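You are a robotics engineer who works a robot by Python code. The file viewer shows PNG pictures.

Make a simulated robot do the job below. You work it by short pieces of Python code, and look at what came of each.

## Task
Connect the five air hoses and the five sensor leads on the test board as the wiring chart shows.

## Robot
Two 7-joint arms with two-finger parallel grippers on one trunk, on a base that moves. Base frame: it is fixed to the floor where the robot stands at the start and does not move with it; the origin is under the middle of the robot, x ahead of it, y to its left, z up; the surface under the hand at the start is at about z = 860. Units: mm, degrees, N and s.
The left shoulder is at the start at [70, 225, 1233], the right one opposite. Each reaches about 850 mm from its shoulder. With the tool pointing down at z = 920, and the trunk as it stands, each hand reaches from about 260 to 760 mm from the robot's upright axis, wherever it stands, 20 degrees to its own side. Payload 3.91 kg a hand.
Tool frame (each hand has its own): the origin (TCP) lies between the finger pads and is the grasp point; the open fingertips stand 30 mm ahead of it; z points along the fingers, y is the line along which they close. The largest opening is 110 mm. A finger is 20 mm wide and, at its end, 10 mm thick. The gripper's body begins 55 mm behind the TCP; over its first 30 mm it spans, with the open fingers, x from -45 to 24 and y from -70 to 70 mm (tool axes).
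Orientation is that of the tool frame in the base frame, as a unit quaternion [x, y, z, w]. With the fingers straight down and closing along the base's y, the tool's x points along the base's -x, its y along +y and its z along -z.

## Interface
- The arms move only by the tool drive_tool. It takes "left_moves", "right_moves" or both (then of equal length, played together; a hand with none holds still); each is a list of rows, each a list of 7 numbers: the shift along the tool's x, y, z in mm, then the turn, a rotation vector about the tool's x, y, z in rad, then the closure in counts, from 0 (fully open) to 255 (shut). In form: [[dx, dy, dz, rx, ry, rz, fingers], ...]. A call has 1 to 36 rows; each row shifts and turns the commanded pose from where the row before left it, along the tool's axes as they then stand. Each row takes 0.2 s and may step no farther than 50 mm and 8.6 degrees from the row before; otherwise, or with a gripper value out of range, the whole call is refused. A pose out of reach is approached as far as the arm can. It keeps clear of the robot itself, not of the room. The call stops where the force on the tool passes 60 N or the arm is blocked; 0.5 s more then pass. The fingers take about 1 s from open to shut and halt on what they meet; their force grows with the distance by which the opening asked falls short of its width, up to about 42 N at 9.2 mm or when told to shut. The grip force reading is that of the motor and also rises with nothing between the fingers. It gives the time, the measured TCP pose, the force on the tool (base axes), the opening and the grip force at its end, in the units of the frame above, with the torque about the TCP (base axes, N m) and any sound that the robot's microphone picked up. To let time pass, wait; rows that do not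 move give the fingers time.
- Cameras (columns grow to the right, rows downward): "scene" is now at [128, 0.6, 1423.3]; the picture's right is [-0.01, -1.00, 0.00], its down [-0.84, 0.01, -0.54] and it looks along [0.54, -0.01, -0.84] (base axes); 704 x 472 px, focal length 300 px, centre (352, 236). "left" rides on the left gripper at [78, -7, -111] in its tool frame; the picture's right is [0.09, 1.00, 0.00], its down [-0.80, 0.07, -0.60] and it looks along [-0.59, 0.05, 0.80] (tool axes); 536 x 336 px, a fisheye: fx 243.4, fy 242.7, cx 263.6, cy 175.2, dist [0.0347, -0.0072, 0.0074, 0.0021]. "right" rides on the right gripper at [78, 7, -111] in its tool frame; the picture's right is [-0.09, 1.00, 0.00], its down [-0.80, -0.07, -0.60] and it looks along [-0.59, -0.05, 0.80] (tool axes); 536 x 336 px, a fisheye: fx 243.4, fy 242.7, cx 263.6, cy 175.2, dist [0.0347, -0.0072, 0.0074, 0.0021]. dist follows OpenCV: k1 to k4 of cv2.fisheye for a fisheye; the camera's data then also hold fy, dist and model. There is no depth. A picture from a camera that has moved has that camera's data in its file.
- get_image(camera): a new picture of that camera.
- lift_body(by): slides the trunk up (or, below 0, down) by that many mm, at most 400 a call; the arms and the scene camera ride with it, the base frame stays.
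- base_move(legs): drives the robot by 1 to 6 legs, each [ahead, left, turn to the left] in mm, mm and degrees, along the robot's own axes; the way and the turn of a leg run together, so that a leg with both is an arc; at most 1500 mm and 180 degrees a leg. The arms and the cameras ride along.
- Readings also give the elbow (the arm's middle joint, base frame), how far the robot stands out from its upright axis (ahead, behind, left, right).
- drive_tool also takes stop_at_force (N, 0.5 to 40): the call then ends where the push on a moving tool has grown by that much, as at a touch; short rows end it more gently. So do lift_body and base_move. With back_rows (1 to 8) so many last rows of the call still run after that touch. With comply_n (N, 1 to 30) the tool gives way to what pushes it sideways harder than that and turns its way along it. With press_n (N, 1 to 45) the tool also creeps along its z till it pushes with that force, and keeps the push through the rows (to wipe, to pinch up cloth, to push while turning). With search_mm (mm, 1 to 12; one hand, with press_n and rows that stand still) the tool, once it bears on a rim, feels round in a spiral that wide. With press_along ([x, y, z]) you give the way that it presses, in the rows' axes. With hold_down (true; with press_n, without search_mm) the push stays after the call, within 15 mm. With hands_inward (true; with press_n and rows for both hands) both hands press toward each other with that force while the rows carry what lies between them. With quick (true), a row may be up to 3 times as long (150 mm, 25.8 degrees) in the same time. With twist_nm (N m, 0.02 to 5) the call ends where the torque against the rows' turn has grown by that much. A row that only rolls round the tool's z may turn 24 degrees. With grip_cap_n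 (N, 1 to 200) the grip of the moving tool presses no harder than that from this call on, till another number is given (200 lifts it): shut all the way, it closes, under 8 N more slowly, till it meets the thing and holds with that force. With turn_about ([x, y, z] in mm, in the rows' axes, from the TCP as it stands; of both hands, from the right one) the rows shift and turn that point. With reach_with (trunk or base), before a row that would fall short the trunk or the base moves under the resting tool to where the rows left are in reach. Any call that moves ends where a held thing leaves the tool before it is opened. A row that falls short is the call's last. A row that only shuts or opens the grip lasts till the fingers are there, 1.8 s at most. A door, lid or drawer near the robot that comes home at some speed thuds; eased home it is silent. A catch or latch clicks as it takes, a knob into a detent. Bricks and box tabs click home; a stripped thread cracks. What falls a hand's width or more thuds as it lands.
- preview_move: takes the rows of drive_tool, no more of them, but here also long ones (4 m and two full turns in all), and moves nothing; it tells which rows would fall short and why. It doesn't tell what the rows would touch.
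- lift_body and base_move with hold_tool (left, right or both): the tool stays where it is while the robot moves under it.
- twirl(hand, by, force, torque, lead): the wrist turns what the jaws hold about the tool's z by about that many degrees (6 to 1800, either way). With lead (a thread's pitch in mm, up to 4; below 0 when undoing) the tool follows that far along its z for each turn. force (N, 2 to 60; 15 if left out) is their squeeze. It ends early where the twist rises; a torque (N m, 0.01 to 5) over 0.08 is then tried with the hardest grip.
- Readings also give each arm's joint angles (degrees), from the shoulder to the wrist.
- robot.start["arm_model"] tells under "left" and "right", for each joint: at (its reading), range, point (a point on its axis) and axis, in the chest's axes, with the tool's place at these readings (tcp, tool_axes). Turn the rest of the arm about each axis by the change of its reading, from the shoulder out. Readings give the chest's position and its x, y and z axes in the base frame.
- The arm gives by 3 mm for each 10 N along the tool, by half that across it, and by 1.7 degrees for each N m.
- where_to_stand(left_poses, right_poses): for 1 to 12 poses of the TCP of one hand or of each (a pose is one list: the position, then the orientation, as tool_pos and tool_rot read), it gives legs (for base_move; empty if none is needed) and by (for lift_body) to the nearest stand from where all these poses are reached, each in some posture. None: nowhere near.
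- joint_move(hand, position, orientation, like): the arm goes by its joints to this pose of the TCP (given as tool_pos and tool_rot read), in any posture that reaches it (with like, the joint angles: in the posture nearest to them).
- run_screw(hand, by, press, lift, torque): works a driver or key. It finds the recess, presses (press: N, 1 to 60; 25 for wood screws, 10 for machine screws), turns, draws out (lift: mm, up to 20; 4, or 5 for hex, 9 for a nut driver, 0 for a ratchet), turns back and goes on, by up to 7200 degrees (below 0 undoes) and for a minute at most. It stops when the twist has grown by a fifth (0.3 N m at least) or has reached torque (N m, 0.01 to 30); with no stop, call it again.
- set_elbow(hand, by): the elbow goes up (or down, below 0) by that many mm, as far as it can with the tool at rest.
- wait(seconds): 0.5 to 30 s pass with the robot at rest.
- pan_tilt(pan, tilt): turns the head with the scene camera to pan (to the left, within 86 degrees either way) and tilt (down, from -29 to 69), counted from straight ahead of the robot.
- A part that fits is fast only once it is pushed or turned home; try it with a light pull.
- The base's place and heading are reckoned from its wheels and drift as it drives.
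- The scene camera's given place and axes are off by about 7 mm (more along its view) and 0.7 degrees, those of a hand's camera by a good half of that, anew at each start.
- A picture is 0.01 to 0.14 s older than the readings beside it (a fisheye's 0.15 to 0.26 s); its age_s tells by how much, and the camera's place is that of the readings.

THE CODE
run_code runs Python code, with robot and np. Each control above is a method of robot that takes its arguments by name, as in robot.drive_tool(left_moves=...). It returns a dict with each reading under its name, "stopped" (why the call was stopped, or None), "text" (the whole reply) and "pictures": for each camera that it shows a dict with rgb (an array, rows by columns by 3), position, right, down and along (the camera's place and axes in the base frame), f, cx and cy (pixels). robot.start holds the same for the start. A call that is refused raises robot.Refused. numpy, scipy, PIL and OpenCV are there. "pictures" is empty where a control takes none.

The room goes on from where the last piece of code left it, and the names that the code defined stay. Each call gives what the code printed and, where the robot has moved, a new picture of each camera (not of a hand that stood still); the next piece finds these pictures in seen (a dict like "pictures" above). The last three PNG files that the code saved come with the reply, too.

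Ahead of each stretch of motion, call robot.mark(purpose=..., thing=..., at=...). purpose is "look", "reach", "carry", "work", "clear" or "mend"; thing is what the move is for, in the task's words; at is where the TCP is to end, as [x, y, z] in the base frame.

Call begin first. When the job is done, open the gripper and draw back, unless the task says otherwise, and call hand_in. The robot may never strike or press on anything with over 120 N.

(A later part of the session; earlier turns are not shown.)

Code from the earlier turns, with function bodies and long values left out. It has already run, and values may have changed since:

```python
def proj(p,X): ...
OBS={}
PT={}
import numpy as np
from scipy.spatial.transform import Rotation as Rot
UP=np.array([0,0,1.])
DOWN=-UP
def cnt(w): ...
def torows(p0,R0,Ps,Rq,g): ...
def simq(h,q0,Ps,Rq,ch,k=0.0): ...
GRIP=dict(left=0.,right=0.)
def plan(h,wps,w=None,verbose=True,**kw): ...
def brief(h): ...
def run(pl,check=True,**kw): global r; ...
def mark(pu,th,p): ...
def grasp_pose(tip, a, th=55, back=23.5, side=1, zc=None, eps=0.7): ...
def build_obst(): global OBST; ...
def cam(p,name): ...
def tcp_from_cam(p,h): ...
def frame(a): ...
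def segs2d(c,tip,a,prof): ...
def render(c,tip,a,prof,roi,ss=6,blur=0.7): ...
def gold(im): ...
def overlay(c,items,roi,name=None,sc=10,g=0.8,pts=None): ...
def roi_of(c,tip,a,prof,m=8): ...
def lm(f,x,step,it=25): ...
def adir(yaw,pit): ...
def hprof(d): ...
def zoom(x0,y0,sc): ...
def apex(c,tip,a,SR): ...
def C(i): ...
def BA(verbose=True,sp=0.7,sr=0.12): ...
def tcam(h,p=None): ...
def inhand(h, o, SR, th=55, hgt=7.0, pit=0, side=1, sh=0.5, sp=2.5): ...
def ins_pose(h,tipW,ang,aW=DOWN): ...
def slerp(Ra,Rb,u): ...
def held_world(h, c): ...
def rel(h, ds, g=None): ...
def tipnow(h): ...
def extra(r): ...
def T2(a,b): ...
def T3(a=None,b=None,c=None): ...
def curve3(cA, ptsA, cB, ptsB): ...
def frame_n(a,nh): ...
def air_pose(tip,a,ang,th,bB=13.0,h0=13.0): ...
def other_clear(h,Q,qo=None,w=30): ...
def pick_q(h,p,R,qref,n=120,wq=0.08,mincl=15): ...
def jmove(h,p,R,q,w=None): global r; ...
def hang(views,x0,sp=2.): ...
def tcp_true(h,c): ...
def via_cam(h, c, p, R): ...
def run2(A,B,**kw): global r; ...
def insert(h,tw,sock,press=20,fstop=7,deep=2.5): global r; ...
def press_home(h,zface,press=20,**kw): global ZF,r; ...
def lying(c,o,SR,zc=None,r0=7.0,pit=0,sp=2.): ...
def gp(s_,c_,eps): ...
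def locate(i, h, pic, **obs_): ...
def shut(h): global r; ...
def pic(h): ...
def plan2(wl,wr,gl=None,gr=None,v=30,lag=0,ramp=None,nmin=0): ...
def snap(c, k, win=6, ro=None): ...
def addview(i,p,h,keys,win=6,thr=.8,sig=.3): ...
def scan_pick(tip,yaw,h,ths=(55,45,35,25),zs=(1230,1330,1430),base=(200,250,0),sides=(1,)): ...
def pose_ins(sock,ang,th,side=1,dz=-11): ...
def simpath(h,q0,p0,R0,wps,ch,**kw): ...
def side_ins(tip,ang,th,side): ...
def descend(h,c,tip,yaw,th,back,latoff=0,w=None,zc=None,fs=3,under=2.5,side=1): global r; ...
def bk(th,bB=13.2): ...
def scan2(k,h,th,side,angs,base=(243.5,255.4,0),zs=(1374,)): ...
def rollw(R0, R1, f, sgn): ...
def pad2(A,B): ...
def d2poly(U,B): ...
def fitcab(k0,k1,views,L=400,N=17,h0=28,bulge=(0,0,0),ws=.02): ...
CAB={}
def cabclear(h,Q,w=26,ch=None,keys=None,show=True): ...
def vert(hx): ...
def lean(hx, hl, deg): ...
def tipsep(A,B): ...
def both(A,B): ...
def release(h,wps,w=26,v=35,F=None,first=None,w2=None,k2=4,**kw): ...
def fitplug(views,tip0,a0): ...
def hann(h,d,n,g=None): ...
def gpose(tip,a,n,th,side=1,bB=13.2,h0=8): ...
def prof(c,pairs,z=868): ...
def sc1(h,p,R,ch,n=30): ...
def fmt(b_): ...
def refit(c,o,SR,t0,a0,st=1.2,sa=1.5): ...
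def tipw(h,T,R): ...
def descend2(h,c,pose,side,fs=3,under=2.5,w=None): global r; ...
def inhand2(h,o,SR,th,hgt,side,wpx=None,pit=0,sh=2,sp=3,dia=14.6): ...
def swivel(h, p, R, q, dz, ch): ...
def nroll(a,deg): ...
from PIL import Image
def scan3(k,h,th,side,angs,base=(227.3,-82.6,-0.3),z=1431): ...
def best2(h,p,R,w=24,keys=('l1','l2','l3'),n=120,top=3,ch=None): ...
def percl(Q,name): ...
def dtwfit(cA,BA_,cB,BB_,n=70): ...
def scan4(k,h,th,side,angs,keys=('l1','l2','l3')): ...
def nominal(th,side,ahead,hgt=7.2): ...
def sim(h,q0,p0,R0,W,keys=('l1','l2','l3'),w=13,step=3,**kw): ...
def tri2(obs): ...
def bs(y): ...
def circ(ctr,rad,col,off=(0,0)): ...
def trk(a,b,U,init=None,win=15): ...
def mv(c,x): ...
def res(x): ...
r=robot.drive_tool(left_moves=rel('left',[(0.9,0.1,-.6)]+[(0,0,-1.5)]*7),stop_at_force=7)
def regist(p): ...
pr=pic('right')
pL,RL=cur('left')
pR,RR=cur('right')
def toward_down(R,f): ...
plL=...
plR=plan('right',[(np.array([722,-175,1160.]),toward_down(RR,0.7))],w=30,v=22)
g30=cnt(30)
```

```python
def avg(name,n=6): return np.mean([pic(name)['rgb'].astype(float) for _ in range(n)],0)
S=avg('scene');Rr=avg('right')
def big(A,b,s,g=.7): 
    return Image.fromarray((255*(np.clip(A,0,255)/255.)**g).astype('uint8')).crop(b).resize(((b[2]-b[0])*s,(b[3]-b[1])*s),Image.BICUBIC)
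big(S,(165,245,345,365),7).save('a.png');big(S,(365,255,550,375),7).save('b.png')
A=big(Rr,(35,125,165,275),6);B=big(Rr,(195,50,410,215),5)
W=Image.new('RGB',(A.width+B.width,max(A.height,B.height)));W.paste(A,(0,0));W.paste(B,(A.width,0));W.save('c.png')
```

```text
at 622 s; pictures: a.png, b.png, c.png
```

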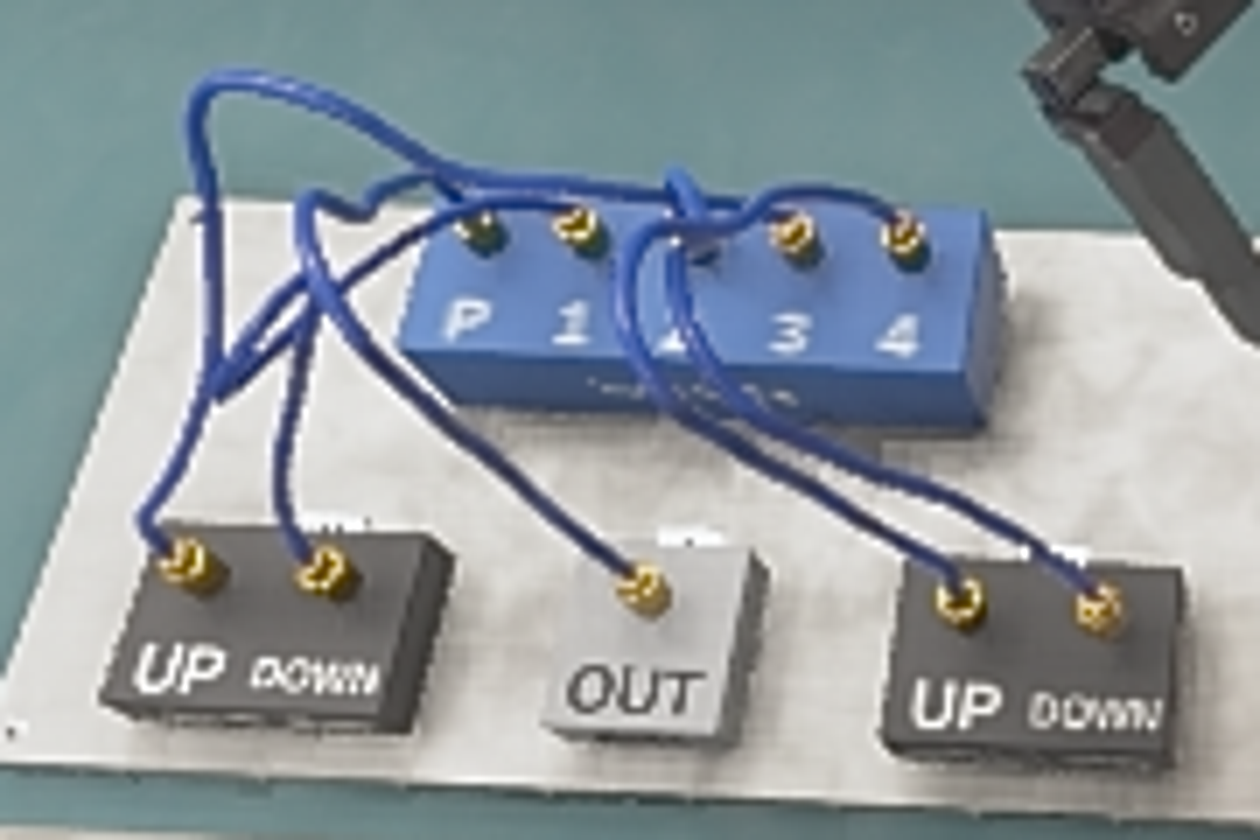

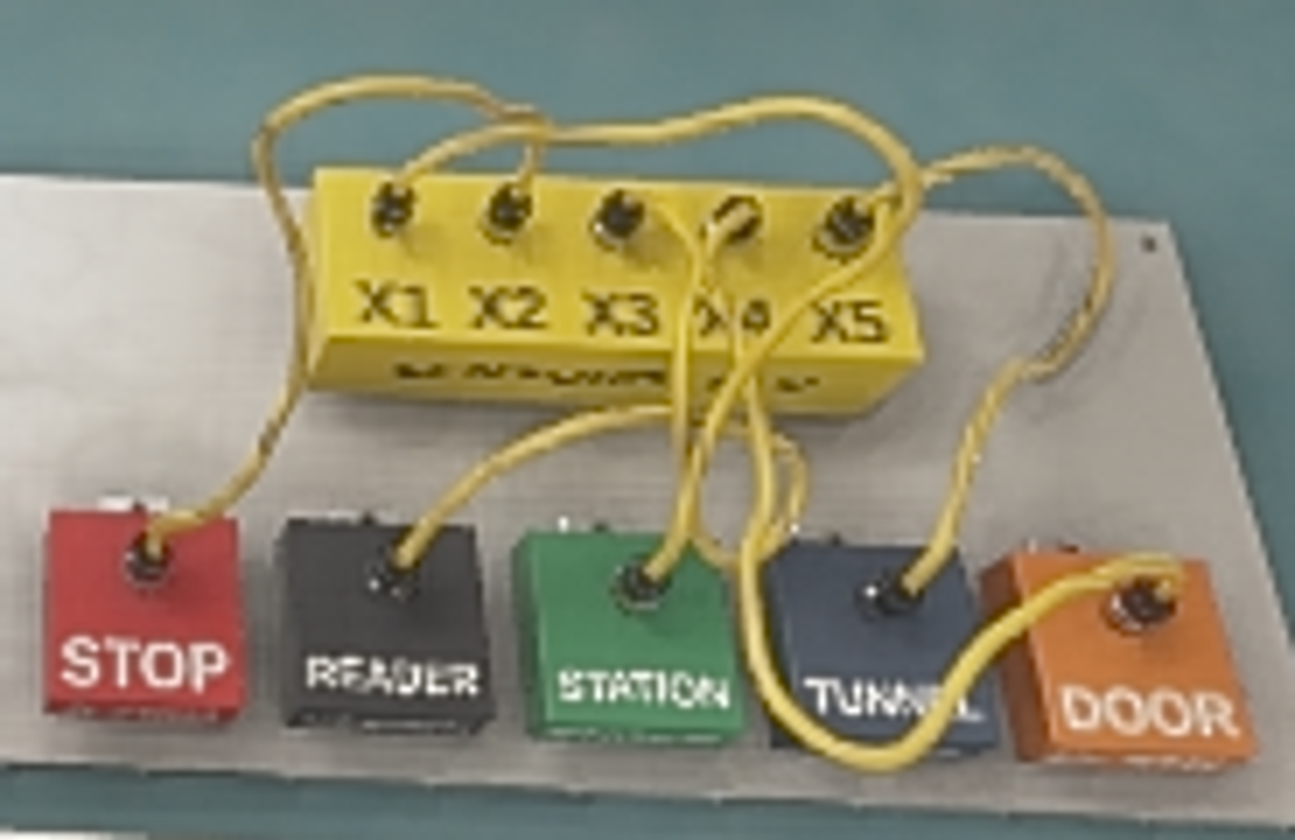

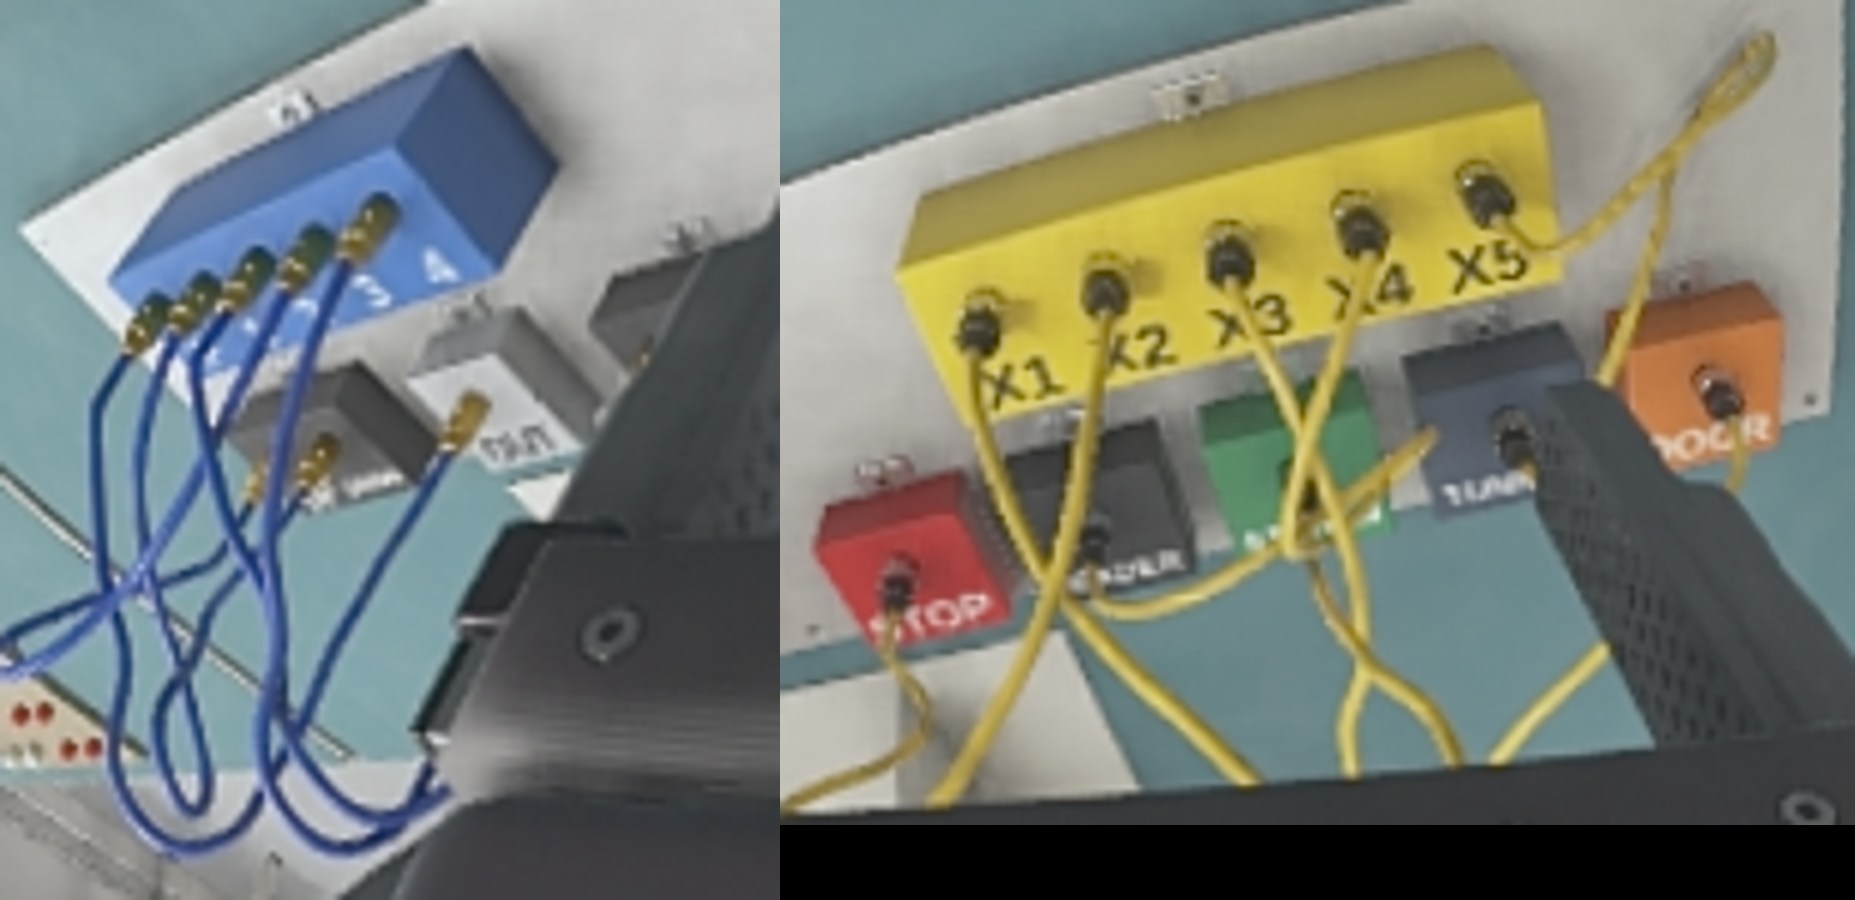

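```python
ids=sorted({k[0] for k in OBS},key=str)
print(len(ids),ids)
# pick stored views that face the front of the two cylinder blocks best
out=[]
for i in ids:
    try: c=C(i)
    except Exception: continue
    if 'rgb' not in c: continue
    for nm,P in (('A',(PT['AU']+PT['AD'])/2+np.array([-42,2,-15])),('B',(PT['BU']+PT['BD'])/2+np.array([-42,2,-15]))):
        v=c['position']-P;d=np.linalg.norm(v);u=proj(c,P);H,W_=c['rgb'].shape[:2]
        if v[0]<0 and 10<u[0]<W_-10 and 10<u[1]<H-10 and c['along']@(-v)>0: out.append((nm,round(-v[0]/d*c['f']/d,2),i,np.round(u)))
for nm in 'AB': print(sorted([o for o in out if o[0]==nm],key=lambda o:-o[1])[:8])
```

```text
73 ['L1', 'L16', 'L2', 'L23', 'L24', 'L25', 'L3', 'L4', 'L62', 'L63', 'L7', 'Lb', 'Lc', 'Ld', 'Le', 'Lf', 'Lg', 'Li', 'Lj', 'Lk', 'Ll', 'R1', 'R13', 'R16', 'R2', 'R22', 'R23', 'R25', 'R60', 'R61', 'R62', 'R63', 'Rb', 'Rd', 'Rf', 'Rg', 'Rh', 'Ri', 'Rj', 'Rl', 'S0', 'S1', 'S2', 'S25', 'S60', 'S61', 'l32', 'l33', 'l34', 'l35', 'l36', 'l37', 'l38', 'l50', 'l51', 'l52', 'l53', 'r30', 'r31', 'r32', 'r34', 'r35', 'r36', 'r38', 'r40', 'r50', 'r51', 'r52', 'r53', 's36', 's50', 's52', 's54']
[('A', np.float64(0.41), 'L3', array([415., 118.])), ('A', np.float64(0.2), 'S0', array([167., 215.])), ('A', np.float64(0.14), 'S1', array([206., 258.])), ('A', np.float64(0.13), 'L1', array([281., 109.])), ('A', np.float64(0.13), 'L4', array([511., 263.])), ('A', np.float64(0.12), 'L16', array([188.,  87.])), ('A', np.float64(0.11), 'R1', array([414., 123.])), ('A', np.float64(0.1), 'S2', array([288., 331.]))]
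[('B', np.float64(0.25), 'S0', array([284., 220.])), ('B', np.float64(0.18), 'l34', array([222.,  45.])), ('B', np.float64(0.18), 'l35', array([223.,  44.])), ('B', np.float64(0.16), 'S1', array([299., 262.])), ('B', np.float64(0.14), 'R1', array([337., 121.])), ('B', np.float64(0.12), 'Rl', array([ 24., 193.])), ('B', np.float64(0.11), 'L1', array([186.,  99.])), ('B', np.float64(0.09), 'S2', array([397., 336.]))]
at 622 s; pictures: none, as the robot has not moved
```

```python
def crop(i,u,w,h,s,rot=0):
    im=big(C(i)['rgb'].astype(float),(int(u[0]-w),int(u[1]-h),int(u[0]+w),int(u[1]+h)),s);return im.rotate(rot,expand=True)
ims=[crop('L3',(415,118),55,45,6,180),crop('S0',(225,212),100,30,7)]
W=Image.new('RGB',(1400,980));W.paste(ims[0],(0,0));W.paste(ims[1],(0,550));W.paste(crop('l34',(222,45),45,40,6,180),(700,0));W.save('a.png')
Image.fromarray(C('S0')['rgb']).resize((1408,944),Image.BICUBIC).save('b.png')
big(pr['rgb'].astype(float),(35,135,185,215),10,.65).rotate(180).save('c.png')
```

```text
at 622 s; pictures: a.png, b.png, c.png
```

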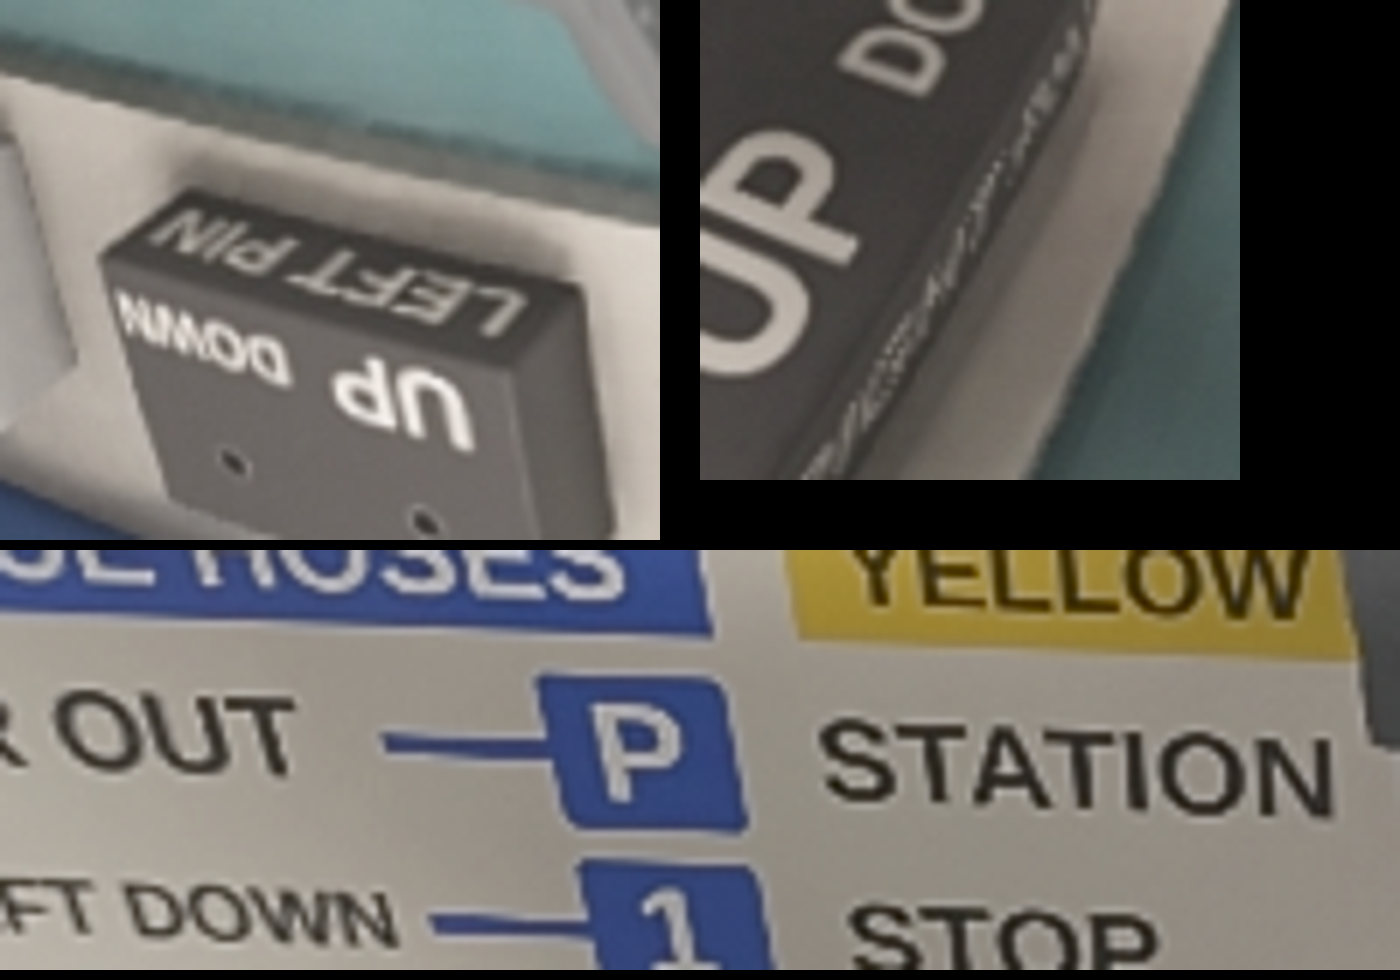

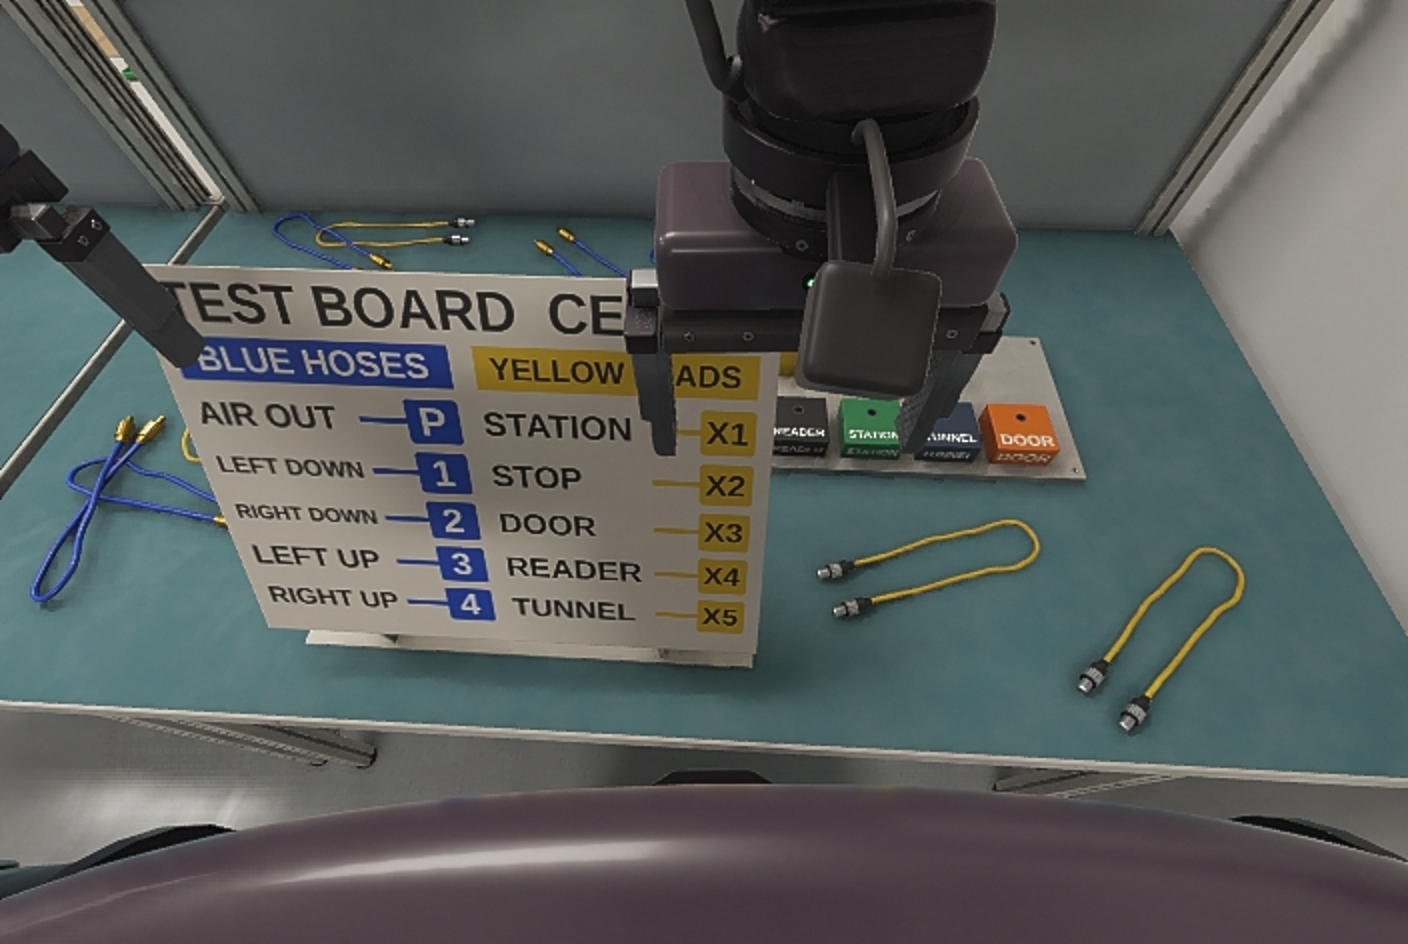

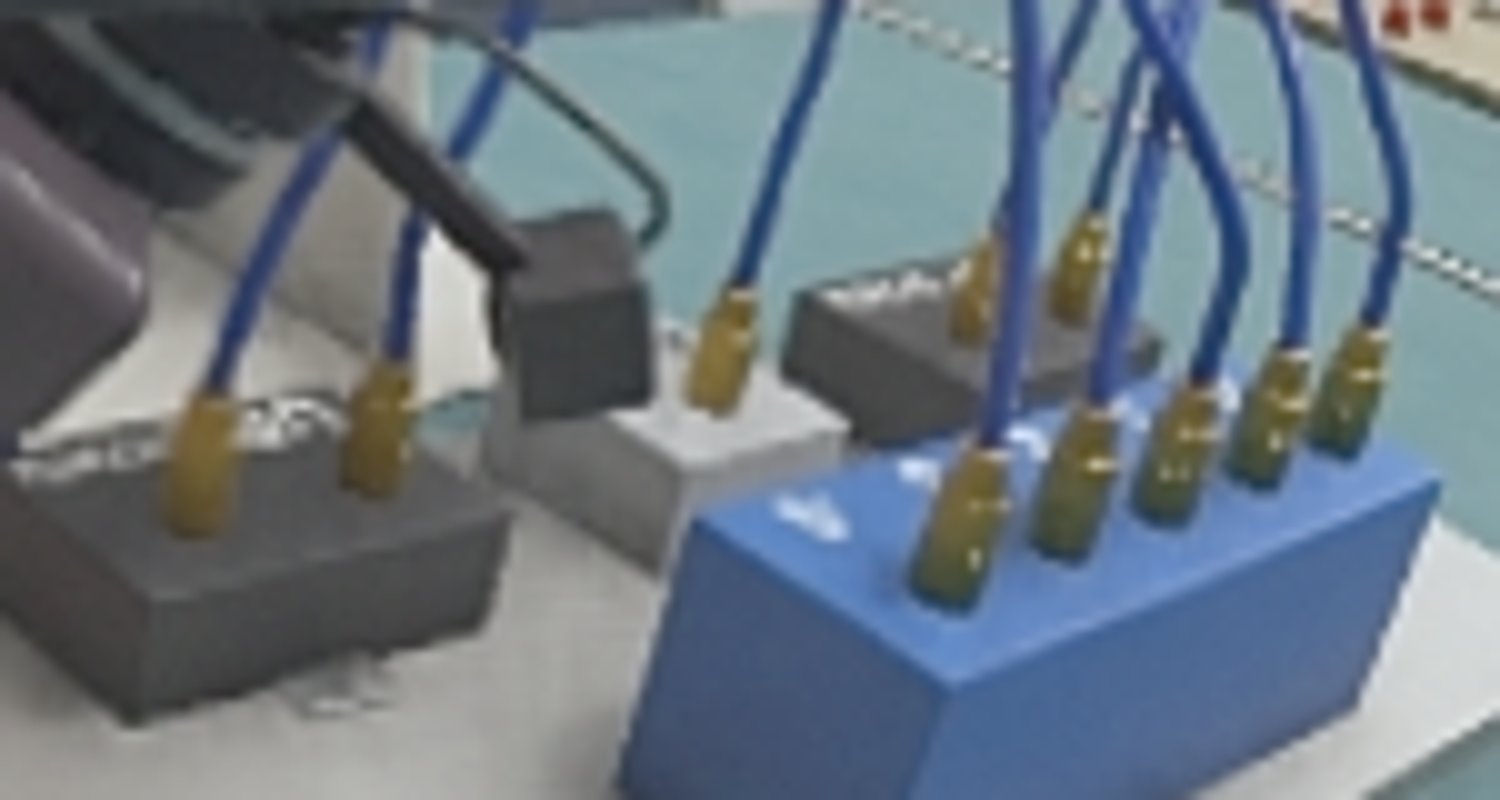

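Request:
hand_in()

```text
Handed in.
```

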